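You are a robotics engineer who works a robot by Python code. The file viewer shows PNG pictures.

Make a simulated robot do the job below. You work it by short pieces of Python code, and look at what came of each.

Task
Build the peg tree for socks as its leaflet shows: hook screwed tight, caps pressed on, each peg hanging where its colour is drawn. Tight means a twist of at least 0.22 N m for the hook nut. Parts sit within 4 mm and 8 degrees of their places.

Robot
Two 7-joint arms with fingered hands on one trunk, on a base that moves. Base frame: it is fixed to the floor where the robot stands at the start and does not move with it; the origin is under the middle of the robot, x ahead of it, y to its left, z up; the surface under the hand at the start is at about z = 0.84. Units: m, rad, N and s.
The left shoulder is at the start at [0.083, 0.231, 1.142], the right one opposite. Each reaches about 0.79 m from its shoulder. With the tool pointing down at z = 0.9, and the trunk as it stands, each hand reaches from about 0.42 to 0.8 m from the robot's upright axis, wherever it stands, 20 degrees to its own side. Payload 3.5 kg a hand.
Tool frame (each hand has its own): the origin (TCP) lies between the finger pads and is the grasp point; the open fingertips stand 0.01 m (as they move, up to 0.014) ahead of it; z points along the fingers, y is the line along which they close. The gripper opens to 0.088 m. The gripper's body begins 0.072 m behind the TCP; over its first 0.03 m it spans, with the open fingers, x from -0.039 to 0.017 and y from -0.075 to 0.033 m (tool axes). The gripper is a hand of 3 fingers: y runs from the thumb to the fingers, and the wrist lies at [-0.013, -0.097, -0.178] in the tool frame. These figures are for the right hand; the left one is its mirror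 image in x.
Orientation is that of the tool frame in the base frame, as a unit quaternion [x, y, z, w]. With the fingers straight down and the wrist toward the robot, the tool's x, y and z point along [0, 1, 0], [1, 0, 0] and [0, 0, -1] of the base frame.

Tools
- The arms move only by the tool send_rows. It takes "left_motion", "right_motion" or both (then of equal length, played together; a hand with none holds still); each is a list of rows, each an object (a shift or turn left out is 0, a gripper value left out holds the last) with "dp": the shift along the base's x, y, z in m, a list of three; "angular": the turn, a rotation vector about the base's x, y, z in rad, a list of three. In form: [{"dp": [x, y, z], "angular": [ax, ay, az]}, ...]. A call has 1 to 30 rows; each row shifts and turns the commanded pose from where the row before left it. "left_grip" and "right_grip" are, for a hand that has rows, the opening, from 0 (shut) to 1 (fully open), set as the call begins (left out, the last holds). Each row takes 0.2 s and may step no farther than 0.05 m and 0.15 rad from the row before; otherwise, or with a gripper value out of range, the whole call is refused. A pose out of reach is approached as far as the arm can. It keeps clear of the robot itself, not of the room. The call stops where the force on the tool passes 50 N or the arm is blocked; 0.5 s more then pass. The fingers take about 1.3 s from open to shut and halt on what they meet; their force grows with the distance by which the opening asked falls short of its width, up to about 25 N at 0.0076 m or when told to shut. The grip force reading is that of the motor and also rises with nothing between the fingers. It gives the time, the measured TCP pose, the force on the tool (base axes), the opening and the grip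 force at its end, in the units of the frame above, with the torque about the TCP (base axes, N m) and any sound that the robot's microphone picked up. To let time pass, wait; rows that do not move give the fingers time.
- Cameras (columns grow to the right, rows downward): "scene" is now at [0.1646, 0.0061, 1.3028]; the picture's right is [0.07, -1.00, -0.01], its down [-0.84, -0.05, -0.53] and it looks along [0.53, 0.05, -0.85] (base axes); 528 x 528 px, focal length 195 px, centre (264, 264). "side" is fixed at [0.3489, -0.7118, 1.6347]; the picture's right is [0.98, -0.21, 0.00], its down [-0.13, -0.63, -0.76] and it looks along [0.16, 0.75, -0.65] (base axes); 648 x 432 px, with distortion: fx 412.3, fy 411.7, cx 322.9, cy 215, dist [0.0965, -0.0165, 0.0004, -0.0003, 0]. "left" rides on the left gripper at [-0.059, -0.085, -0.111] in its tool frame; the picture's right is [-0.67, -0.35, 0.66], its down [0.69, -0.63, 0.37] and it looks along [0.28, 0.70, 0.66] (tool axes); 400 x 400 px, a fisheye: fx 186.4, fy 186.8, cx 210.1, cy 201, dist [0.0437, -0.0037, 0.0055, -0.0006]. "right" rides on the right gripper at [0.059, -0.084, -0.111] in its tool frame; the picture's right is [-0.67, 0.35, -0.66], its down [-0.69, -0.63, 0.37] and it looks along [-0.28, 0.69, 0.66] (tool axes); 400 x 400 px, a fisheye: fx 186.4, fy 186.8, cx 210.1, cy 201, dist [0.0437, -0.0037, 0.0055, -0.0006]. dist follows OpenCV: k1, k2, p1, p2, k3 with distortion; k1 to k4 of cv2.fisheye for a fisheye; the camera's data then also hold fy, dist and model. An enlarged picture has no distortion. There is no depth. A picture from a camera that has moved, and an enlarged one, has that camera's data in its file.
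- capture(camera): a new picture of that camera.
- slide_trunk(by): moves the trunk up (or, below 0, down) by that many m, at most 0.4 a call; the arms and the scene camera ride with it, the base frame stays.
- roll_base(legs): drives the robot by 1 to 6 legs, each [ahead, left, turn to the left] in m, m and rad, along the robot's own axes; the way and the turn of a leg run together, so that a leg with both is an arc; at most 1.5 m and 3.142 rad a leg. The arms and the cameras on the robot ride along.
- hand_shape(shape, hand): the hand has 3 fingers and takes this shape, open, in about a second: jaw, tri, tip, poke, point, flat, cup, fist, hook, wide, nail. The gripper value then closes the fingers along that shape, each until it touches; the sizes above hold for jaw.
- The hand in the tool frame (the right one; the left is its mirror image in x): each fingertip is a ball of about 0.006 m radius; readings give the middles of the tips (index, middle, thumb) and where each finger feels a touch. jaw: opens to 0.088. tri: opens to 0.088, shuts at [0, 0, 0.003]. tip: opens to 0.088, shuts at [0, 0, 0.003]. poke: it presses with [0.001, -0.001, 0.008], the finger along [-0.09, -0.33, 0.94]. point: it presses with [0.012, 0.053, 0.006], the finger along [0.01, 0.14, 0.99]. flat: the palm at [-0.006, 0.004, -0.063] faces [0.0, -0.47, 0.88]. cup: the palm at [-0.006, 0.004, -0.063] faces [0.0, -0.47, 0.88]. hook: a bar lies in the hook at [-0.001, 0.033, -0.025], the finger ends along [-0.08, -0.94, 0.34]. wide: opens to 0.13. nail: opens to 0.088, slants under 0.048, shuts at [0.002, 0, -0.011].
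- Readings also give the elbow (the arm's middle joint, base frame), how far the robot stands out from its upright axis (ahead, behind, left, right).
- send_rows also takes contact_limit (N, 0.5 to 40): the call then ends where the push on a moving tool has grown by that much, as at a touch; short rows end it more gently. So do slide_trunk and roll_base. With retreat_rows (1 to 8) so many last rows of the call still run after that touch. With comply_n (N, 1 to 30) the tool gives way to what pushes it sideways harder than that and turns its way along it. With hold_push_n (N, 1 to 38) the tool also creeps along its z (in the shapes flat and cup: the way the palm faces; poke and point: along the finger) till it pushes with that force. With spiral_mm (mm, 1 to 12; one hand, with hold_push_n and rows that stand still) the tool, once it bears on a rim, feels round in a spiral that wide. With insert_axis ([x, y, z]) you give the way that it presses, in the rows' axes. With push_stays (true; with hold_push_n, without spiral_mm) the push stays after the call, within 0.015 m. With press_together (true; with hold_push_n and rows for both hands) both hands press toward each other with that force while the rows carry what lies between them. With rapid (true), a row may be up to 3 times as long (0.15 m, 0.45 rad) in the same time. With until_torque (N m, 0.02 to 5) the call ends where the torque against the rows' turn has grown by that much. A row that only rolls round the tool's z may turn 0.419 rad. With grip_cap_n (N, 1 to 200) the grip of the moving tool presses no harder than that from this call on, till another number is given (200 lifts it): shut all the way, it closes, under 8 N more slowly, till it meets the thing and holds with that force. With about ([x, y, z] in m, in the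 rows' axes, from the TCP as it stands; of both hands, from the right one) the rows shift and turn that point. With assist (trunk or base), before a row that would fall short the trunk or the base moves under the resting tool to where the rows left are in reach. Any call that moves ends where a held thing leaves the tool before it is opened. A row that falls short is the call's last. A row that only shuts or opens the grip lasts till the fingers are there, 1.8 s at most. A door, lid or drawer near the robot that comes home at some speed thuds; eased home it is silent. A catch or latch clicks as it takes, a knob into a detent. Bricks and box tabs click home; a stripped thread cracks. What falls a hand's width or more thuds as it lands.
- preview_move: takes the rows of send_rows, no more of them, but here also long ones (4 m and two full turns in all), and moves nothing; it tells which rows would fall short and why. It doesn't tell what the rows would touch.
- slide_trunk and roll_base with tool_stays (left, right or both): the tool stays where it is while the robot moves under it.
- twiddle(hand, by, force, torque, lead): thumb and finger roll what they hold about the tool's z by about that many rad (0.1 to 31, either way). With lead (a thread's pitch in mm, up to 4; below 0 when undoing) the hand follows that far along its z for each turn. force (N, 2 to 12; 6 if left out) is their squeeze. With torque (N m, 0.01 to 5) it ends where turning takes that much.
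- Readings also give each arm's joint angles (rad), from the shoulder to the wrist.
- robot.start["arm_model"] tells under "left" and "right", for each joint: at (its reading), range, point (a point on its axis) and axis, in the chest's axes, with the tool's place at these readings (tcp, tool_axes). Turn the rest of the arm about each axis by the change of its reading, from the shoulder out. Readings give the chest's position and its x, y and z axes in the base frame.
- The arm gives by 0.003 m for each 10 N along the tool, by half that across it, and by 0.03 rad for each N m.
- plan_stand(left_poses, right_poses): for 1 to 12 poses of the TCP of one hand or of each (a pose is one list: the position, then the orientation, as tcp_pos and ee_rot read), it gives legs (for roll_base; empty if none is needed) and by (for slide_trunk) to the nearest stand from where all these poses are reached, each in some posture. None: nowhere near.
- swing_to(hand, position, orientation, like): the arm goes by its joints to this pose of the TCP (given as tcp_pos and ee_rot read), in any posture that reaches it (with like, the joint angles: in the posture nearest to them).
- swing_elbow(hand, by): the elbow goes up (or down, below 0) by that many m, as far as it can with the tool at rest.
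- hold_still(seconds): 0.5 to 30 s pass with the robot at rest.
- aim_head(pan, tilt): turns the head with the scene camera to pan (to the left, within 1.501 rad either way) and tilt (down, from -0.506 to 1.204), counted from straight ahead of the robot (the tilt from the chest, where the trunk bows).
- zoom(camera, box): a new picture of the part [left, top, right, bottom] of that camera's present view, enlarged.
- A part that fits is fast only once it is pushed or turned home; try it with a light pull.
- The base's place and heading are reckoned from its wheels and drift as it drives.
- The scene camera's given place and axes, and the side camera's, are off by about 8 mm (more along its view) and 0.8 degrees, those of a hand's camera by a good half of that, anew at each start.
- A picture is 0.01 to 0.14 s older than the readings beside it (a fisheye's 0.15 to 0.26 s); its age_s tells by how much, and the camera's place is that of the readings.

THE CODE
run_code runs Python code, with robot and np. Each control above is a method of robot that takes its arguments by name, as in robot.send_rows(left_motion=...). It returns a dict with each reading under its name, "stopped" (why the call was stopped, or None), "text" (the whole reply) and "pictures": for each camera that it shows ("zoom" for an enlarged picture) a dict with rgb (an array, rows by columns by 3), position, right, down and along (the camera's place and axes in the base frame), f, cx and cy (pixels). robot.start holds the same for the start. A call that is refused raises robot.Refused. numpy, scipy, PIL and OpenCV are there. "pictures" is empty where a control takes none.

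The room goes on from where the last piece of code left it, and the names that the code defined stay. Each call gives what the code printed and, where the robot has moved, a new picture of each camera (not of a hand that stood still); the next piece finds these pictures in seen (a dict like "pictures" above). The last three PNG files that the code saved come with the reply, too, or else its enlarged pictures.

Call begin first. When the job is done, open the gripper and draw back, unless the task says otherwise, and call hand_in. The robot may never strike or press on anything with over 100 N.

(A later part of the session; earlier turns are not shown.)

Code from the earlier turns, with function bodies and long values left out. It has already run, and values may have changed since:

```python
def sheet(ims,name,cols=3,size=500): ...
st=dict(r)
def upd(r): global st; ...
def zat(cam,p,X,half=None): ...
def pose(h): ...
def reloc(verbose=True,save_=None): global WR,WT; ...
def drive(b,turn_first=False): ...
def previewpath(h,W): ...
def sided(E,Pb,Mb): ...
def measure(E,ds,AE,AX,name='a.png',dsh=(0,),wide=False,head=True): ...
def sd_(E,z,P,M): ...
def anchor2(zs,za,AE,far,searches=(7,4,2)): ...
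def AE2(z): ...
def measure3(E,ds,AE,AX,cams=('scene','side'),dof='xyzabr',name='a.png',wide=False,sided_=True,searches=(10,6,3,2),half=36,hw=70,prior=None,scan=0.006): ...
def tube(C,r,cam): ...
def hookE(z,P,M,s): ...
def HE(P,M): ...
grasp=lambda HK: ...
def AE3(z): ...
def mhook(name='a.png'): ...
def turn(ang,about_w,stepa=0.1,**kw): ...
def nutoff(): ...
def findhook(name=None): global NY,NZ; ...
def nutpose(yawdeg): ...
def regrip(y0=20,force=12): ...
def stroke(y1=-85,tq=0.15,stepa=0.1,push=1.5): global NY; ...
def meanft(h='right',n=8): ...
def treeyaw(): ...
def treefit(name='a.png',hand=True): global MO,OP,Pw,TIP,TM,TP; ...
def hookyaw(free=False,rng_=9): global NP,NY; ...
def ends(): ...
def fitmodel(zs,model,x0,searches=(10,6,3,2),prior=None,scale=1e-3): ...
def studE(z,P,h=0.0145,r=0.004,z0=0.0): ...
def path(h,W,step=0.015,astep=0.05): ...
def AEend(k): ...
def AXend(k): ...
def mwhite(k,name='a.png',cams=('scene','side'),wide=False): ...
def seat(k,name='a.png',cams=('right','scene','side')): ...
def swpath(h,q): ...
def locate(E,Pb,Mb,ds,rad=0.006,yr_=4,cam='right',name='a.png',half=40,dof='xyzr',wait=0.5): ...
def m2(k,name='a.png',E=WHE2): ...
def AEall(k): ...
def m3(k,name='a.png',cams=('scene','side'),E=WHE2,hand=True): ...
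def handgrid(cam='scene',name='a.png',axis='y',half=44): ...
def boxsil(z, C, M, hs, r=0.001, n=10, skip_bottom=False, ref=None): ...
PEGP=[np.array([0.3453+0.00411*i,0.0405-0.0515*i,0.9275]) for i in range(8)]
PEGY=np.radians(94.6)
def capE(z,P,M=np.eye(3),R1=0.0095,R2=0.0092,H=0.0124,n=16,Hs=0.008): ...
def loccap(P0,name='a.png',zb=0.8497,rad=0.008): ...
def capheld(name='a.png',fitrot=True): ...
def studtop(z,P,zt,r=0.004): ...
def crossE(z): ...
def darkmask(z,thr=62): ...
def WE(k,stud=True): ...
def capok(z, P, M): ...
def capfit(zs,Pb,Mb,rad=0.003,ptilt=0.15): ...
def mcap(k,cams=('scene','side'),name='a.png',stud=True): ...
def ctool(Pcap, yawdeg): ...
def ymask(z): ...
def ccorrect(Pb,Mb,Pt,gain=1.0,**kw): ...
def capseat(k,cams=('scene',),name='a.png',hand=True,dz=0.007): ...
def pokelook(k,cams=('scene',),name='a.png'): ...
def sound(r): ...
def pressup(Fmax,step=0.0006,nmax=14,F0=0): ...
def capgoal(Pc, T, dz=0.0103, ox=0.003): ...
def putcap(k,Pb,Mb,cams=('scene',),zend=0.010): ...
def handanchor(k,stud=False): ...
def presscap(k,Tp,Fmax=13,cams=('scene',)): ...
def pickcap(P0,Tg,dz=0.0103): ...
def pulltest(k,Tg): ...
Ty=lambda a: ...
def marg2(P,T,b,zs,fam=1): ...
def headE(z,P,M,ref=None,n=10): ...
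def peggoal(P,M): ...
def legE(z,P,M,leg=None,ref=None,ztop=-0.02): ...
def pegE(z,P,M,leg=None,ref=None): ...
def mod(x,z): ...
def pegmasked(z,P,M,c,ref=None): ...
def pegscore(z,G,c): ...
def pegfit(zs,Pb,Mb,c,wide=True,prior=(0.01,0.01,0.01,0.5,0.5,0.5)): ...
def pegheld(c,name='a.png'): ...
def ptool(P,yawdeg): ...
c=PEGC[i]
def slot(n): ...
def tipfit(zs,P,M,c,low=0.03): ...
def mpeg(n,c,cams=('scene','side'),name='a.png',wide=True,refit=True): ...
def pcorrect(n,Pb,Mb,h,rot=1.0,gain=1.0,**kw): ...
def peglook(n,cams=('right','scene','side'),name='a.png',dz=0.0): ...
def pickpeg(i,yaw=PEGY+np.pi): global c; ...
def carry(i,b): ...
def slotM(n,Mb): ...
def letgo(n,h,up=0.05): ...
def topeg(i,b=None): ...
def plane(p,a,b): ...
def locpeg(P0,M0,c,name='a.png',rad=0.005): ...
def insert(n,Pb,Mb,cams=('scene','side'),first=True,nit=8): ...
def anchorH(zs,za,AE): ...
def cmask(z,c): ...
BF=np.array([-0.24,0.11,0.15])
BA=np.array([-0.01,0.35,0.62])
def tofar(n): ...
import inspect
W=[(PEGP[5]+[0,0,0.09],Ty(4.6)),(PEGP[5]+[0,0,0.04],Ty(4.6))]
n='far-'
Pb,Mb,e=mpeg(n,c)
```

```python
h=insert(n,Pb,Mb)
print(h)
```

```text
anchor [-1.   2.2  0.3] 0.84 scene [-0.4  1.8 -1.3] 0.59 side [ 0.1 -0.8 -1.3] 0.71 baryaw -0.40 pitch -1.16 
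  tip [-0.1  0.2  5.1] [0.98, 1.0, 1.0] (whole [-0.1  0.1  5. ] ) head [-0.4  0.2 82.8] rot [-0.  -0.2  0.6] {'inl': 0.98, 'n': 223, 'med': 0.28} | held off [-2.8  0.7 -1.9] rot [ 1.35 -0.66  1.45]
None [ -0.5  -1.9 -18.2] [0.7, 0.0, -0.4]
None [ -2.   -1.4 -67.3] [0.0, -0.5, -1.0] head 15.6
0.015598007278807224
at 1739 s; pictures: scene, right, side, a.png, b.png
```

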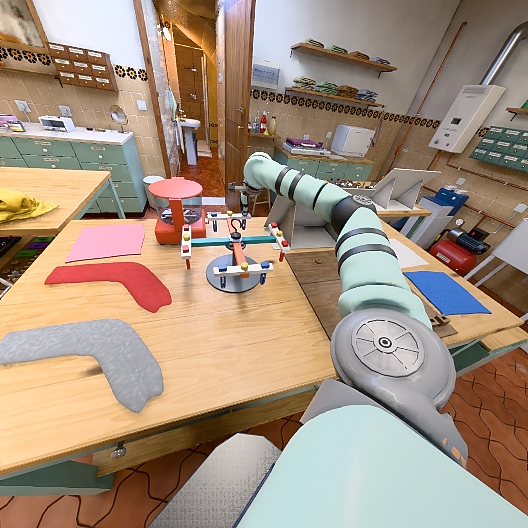

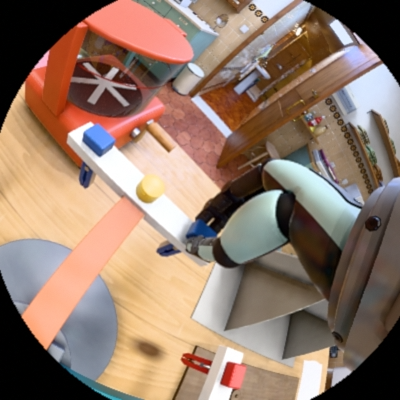

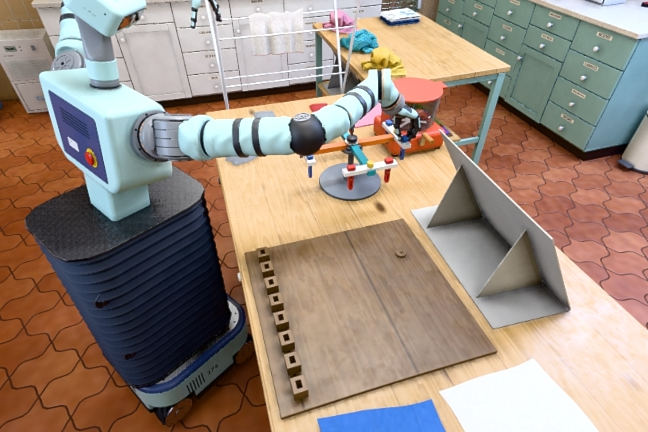

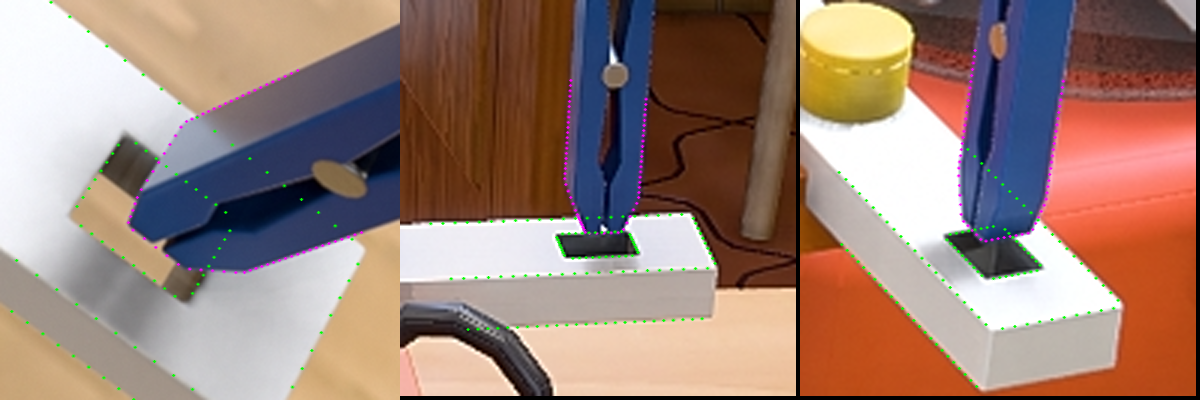

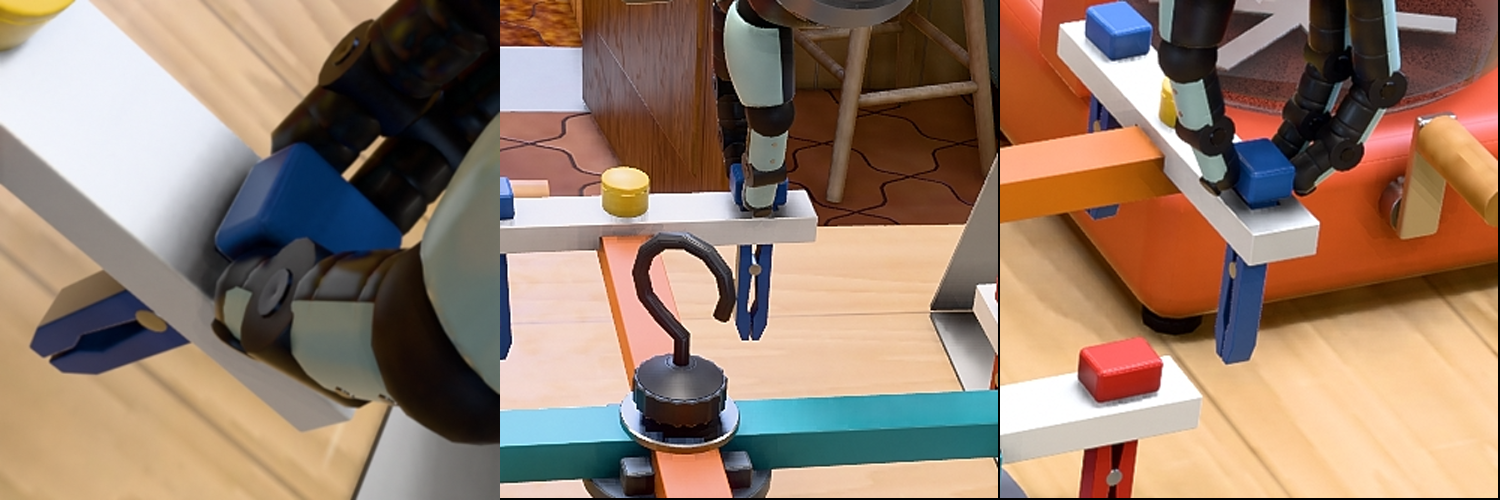

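```python
letgo(n,h)
```

```text
None
None
at 1744 s; pictures: scene, right, side, a.png
```

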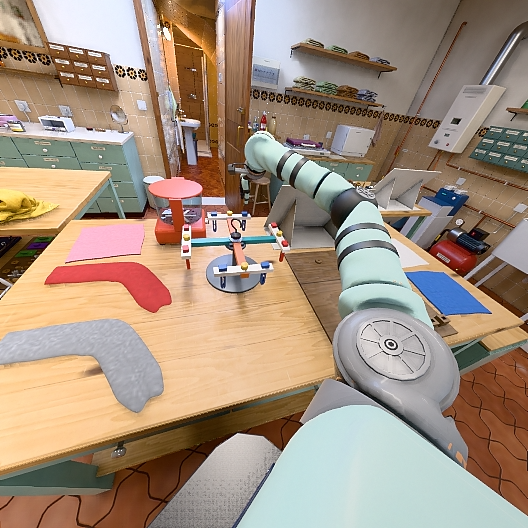

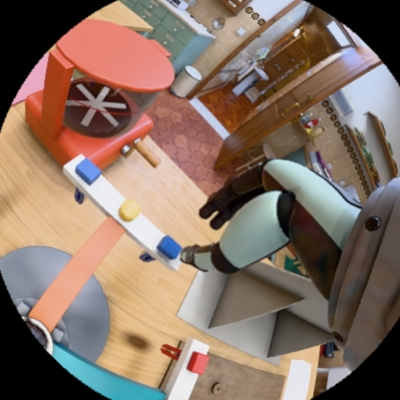

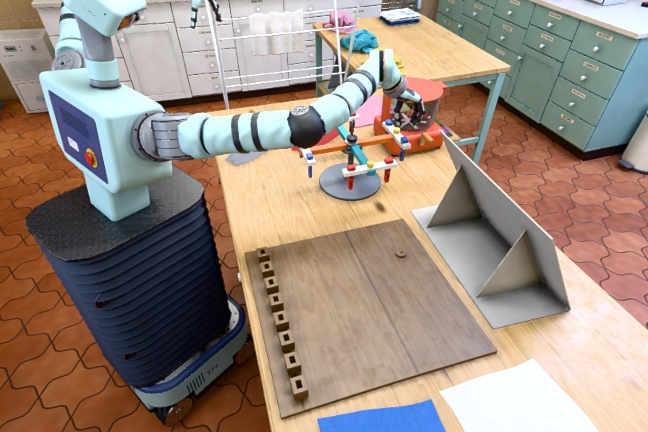

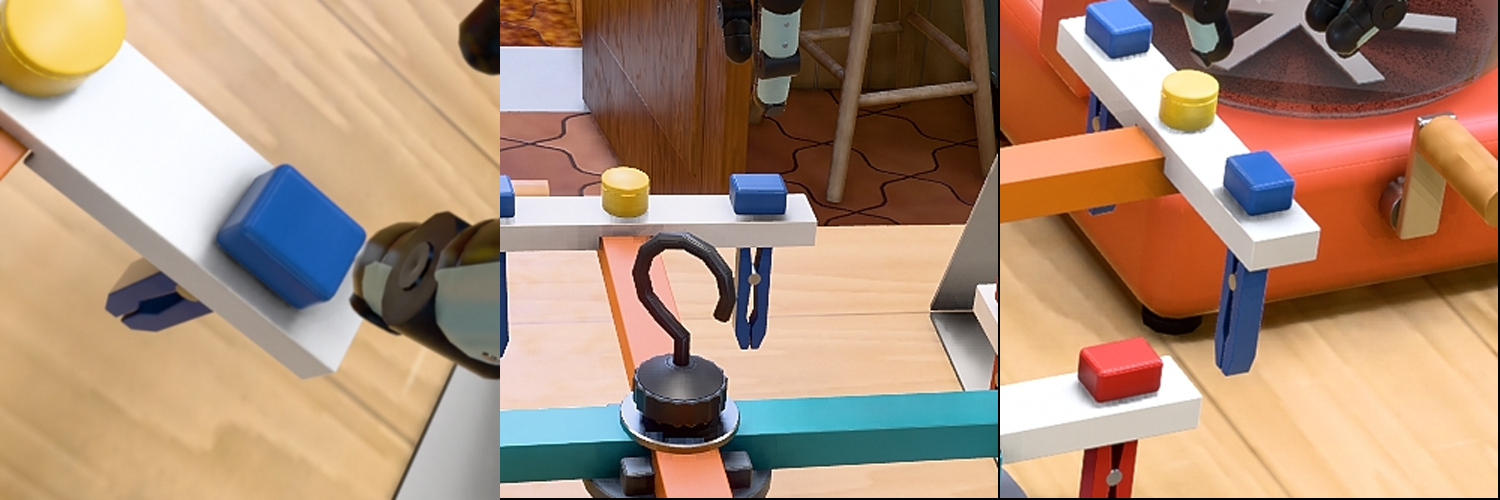

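```python
P,T=pose('right')
W=[(P+[-0.01,0,0.06],T),(np.array((0.70,0.19,1.17)),Ty(6))]
print(previewpath('right',W)); path('right',W,step=0.02); print(st['stopped'])
drive(BA+[-0.07,-0.03,-0.10]); reloc()
print(pose('right')[0])
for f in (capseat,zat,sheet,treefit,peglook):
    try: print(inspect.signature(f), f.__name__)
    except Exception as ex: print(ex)
```

```text
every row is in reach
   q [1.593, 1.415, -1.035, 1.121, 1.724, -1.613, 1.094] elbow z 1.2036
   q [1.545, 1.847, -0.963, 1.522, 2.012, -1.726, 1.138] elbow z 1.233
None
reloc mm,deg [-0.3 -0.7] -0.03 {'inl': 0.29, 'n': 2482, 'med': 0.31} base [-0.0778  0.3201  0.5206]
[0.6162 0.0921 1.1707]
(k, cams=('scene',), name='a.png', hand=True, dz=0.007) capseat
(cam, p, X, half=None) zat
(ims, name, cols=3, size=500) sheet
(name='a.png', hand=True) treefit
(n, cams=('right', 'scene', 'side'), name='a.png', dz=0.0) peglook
at 1751 s; pictures: scene, right, left, side, 4383_zoom.png, 4384_zoom.png, 4385_zoom.png
```

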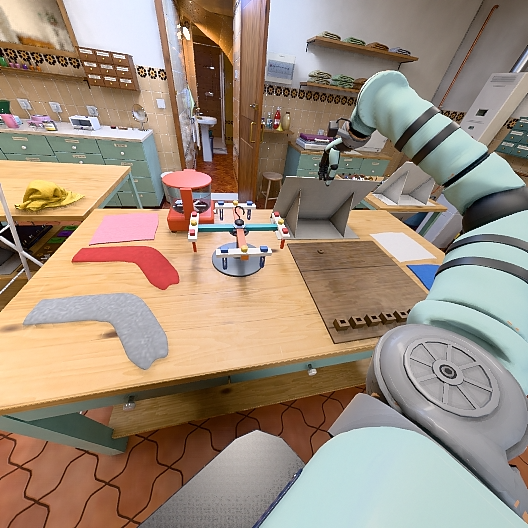

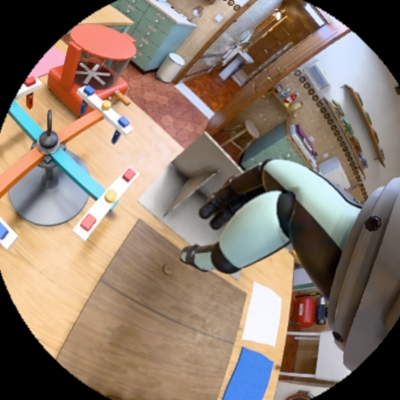

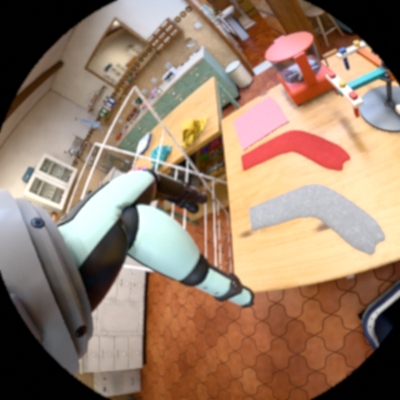

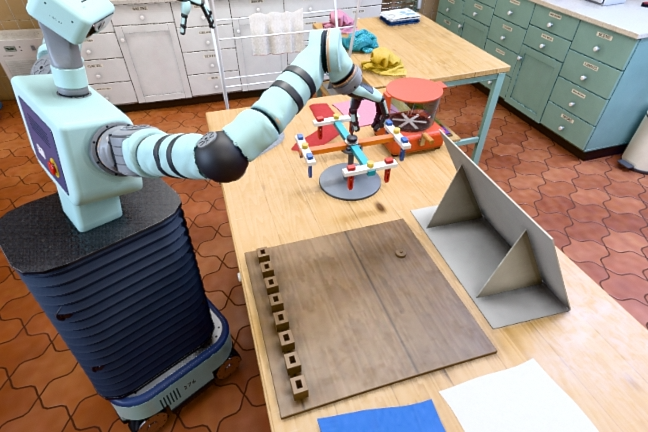

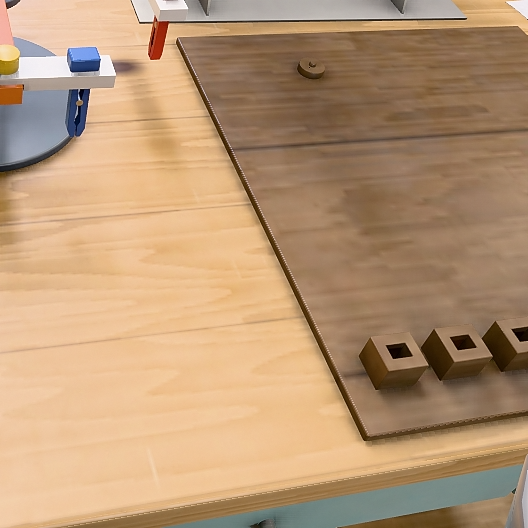

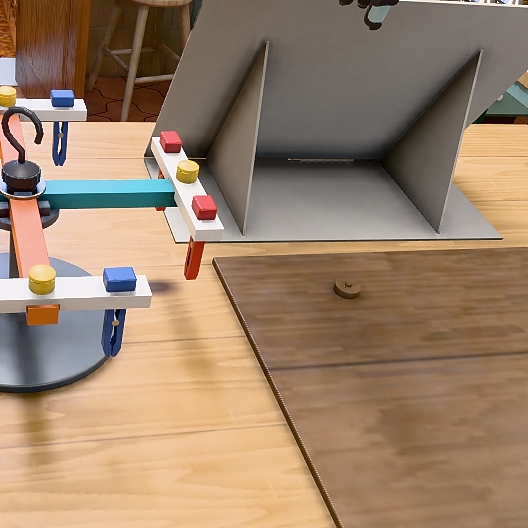

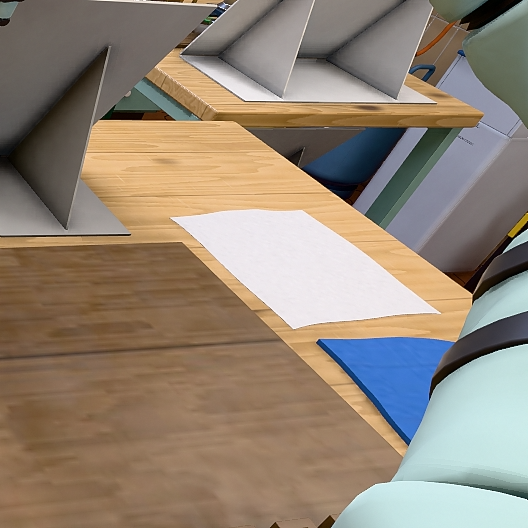

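```python
from PIL import Image
ims=[]
for cam,box in (('scene',[182,182,298,298]),('side',[285,85,425,205]),('right',[0,70,180,250])):
    r=robot.zoom(camera=cam,box=box)
    im=Image.fromarray(np.asarray(r['pictures']['zoom']['rgb']).astype('uint8'))
    im=im.resize((int(im.width*1.7),int(im.height*1.7)),Image.LANCZOS)
    im.save('final_%s.png'%cam)
```

```text
at 1751 s; pictures: final_scene.png, final_side.png, final_right.png
```

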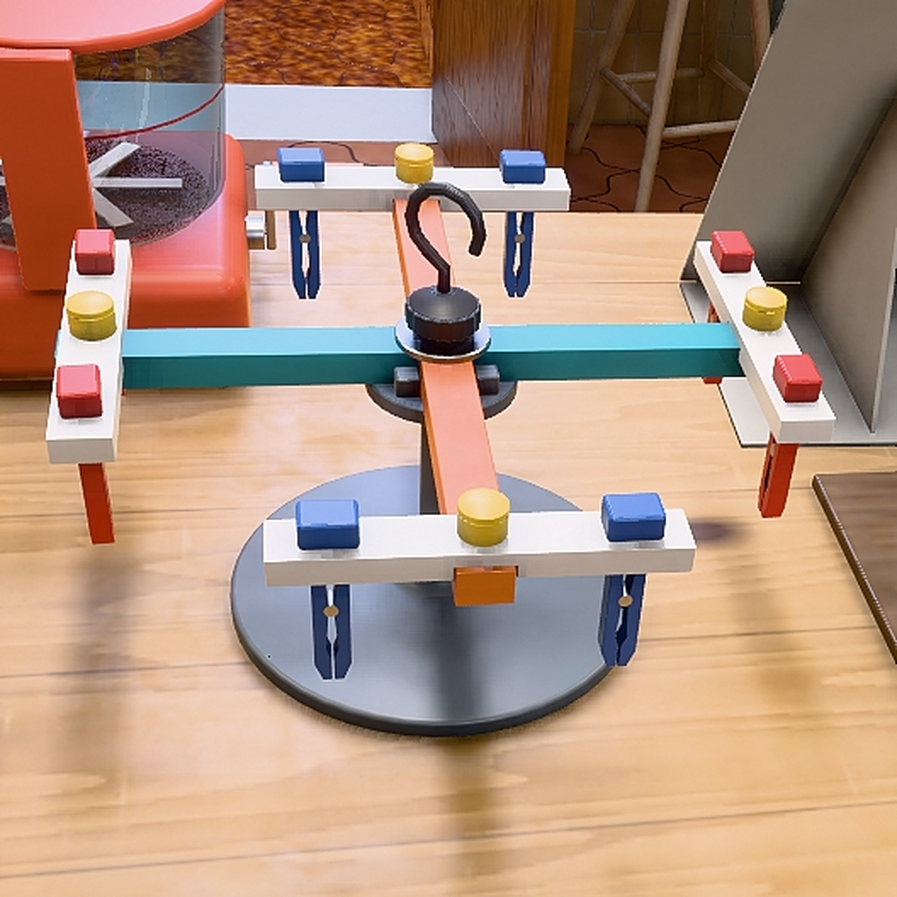

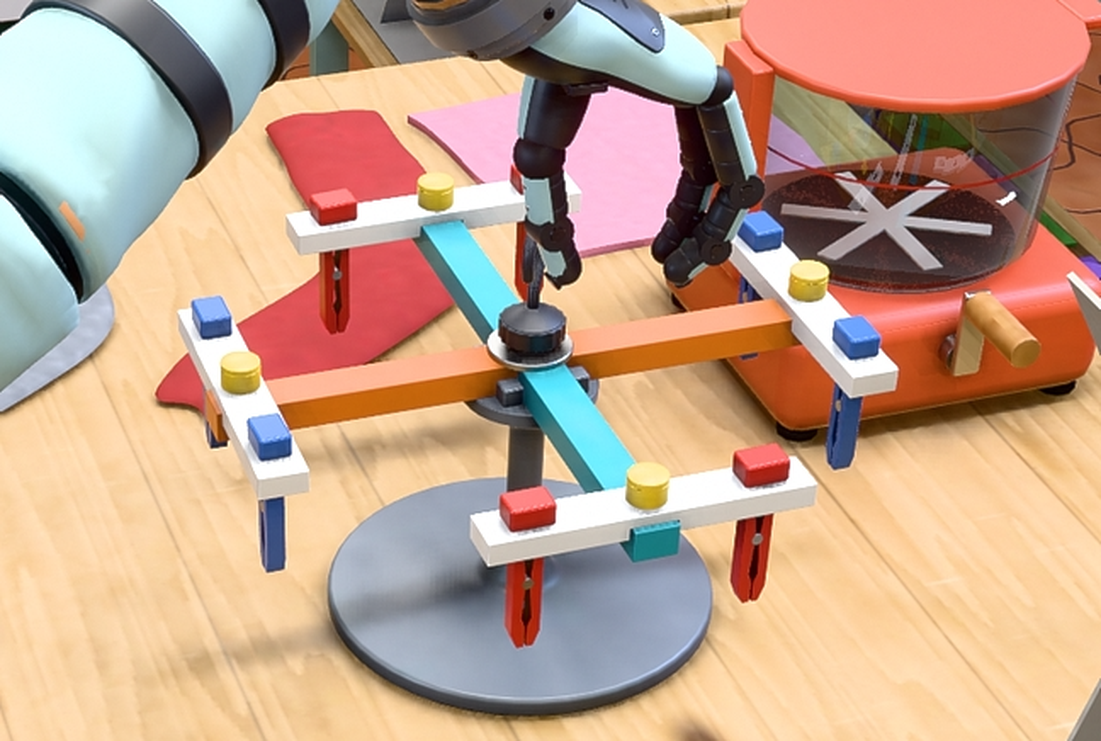

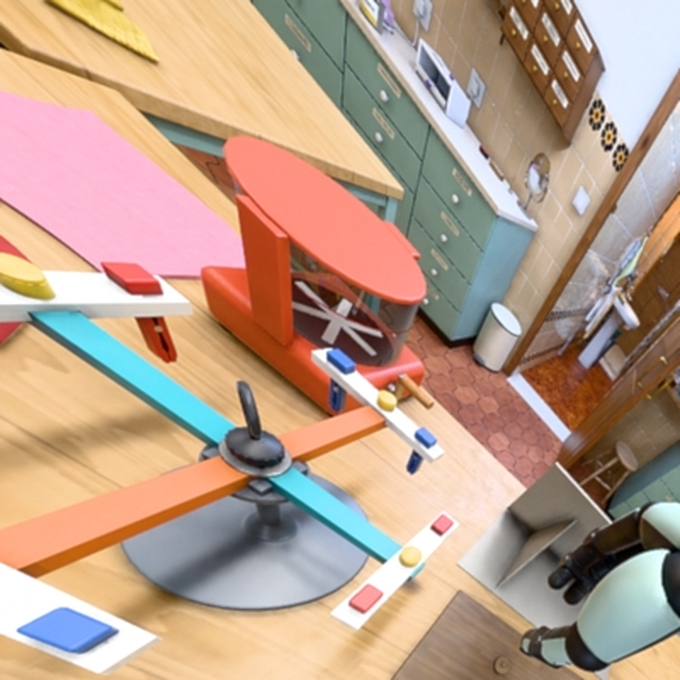

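```python
try:
    treefit(name='a.png',hand=False)
except Exception as ex: print('treefit',ex)
drive(BF); 
r=robot.send_rows(right_motion=[{'dp':[0,0,0]}]*7,right_grip=1.0); upd(r)
print({k:r[k] for k in r if 'open' in k or 'tcp' in k or k=='stopped'})
r=robot.hold_still(seconds=3)
a=np.asarray(robot.start['pictures']['side']['rgb']).astype('uint8')
b=np.asarray(robot.capture(camera='side')['pictures']['side']['rgb']).astype('uint8')
m=((a.astype(int)+b)//2).astype('uint8')
Image.fromarray(np.vstack([np.hstack([a,b]),np.hstack([m,np.clip(np.abs(a.astype(int)-b)*2,0,255).astype('uint8')])])).save('cmp.png')
```

```text
offsets [[-0.1, -0.0, -0.2], [0.1, 0.0, 0.2]] [np.float64(0.8), np.float64(0.79)]
tree [0.6578 0.3261 0.9899] [0.6575 0.3264 0.9899] [94.3735  4.0767]
{'stopped': None, 'left_tcp_pos': [0.203, 0.3218, 1.2249], 'right_tcp_pos': [0.282, -0.3698, 1.1711]}
at 1761 s; pictures: scene, right, left, side, a.png, cmp.png
```

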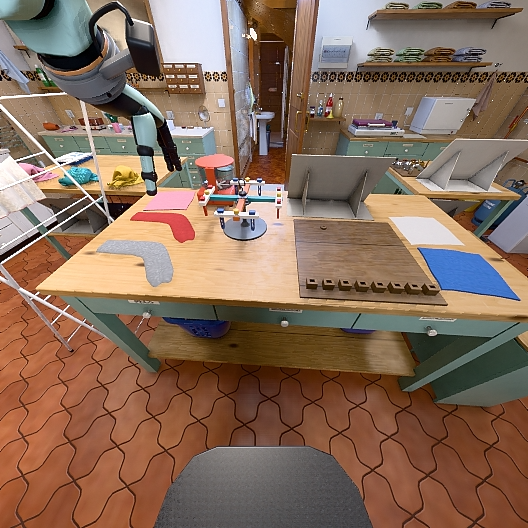

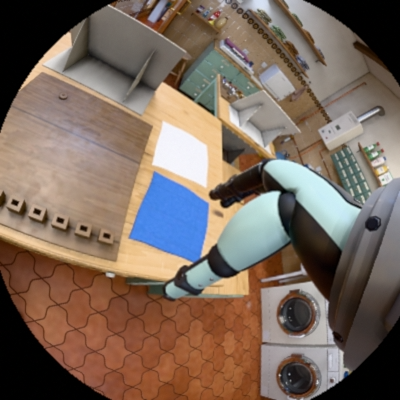

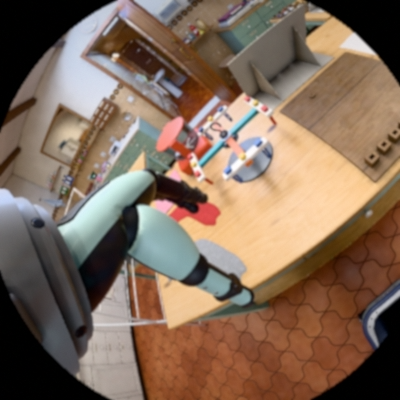

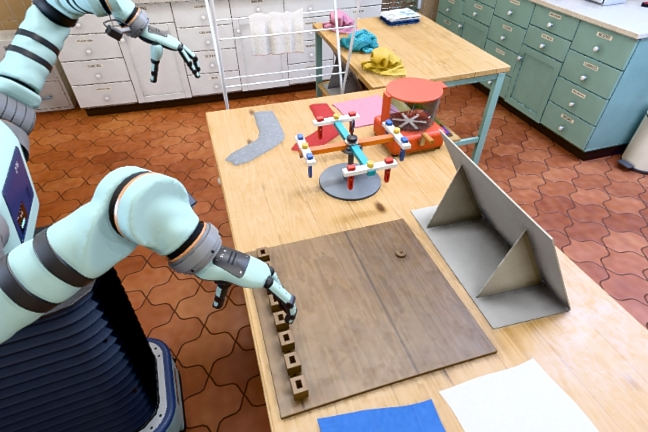

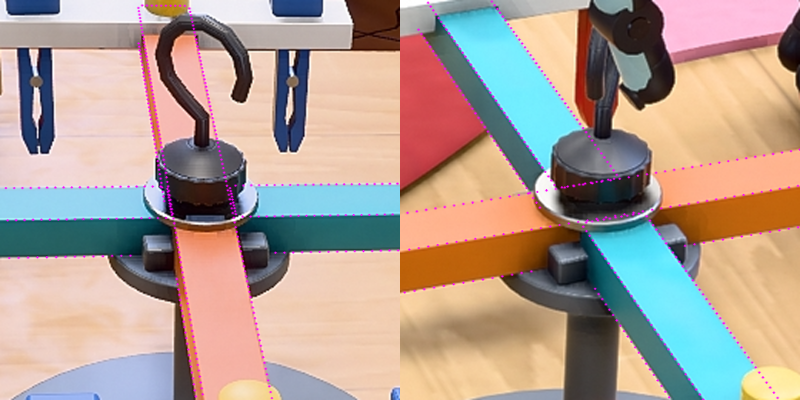

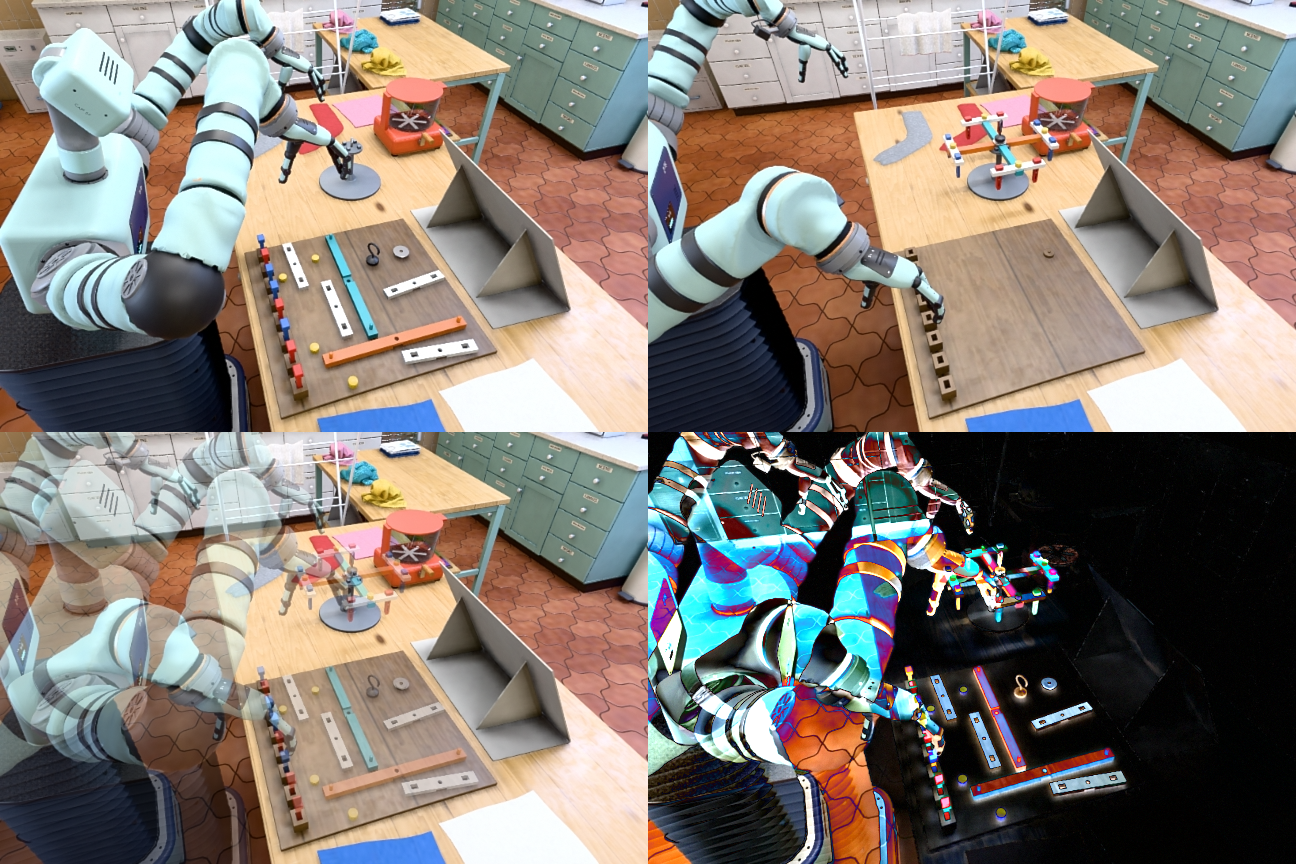

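Request:
hand_in()

```text
Handed in.
```

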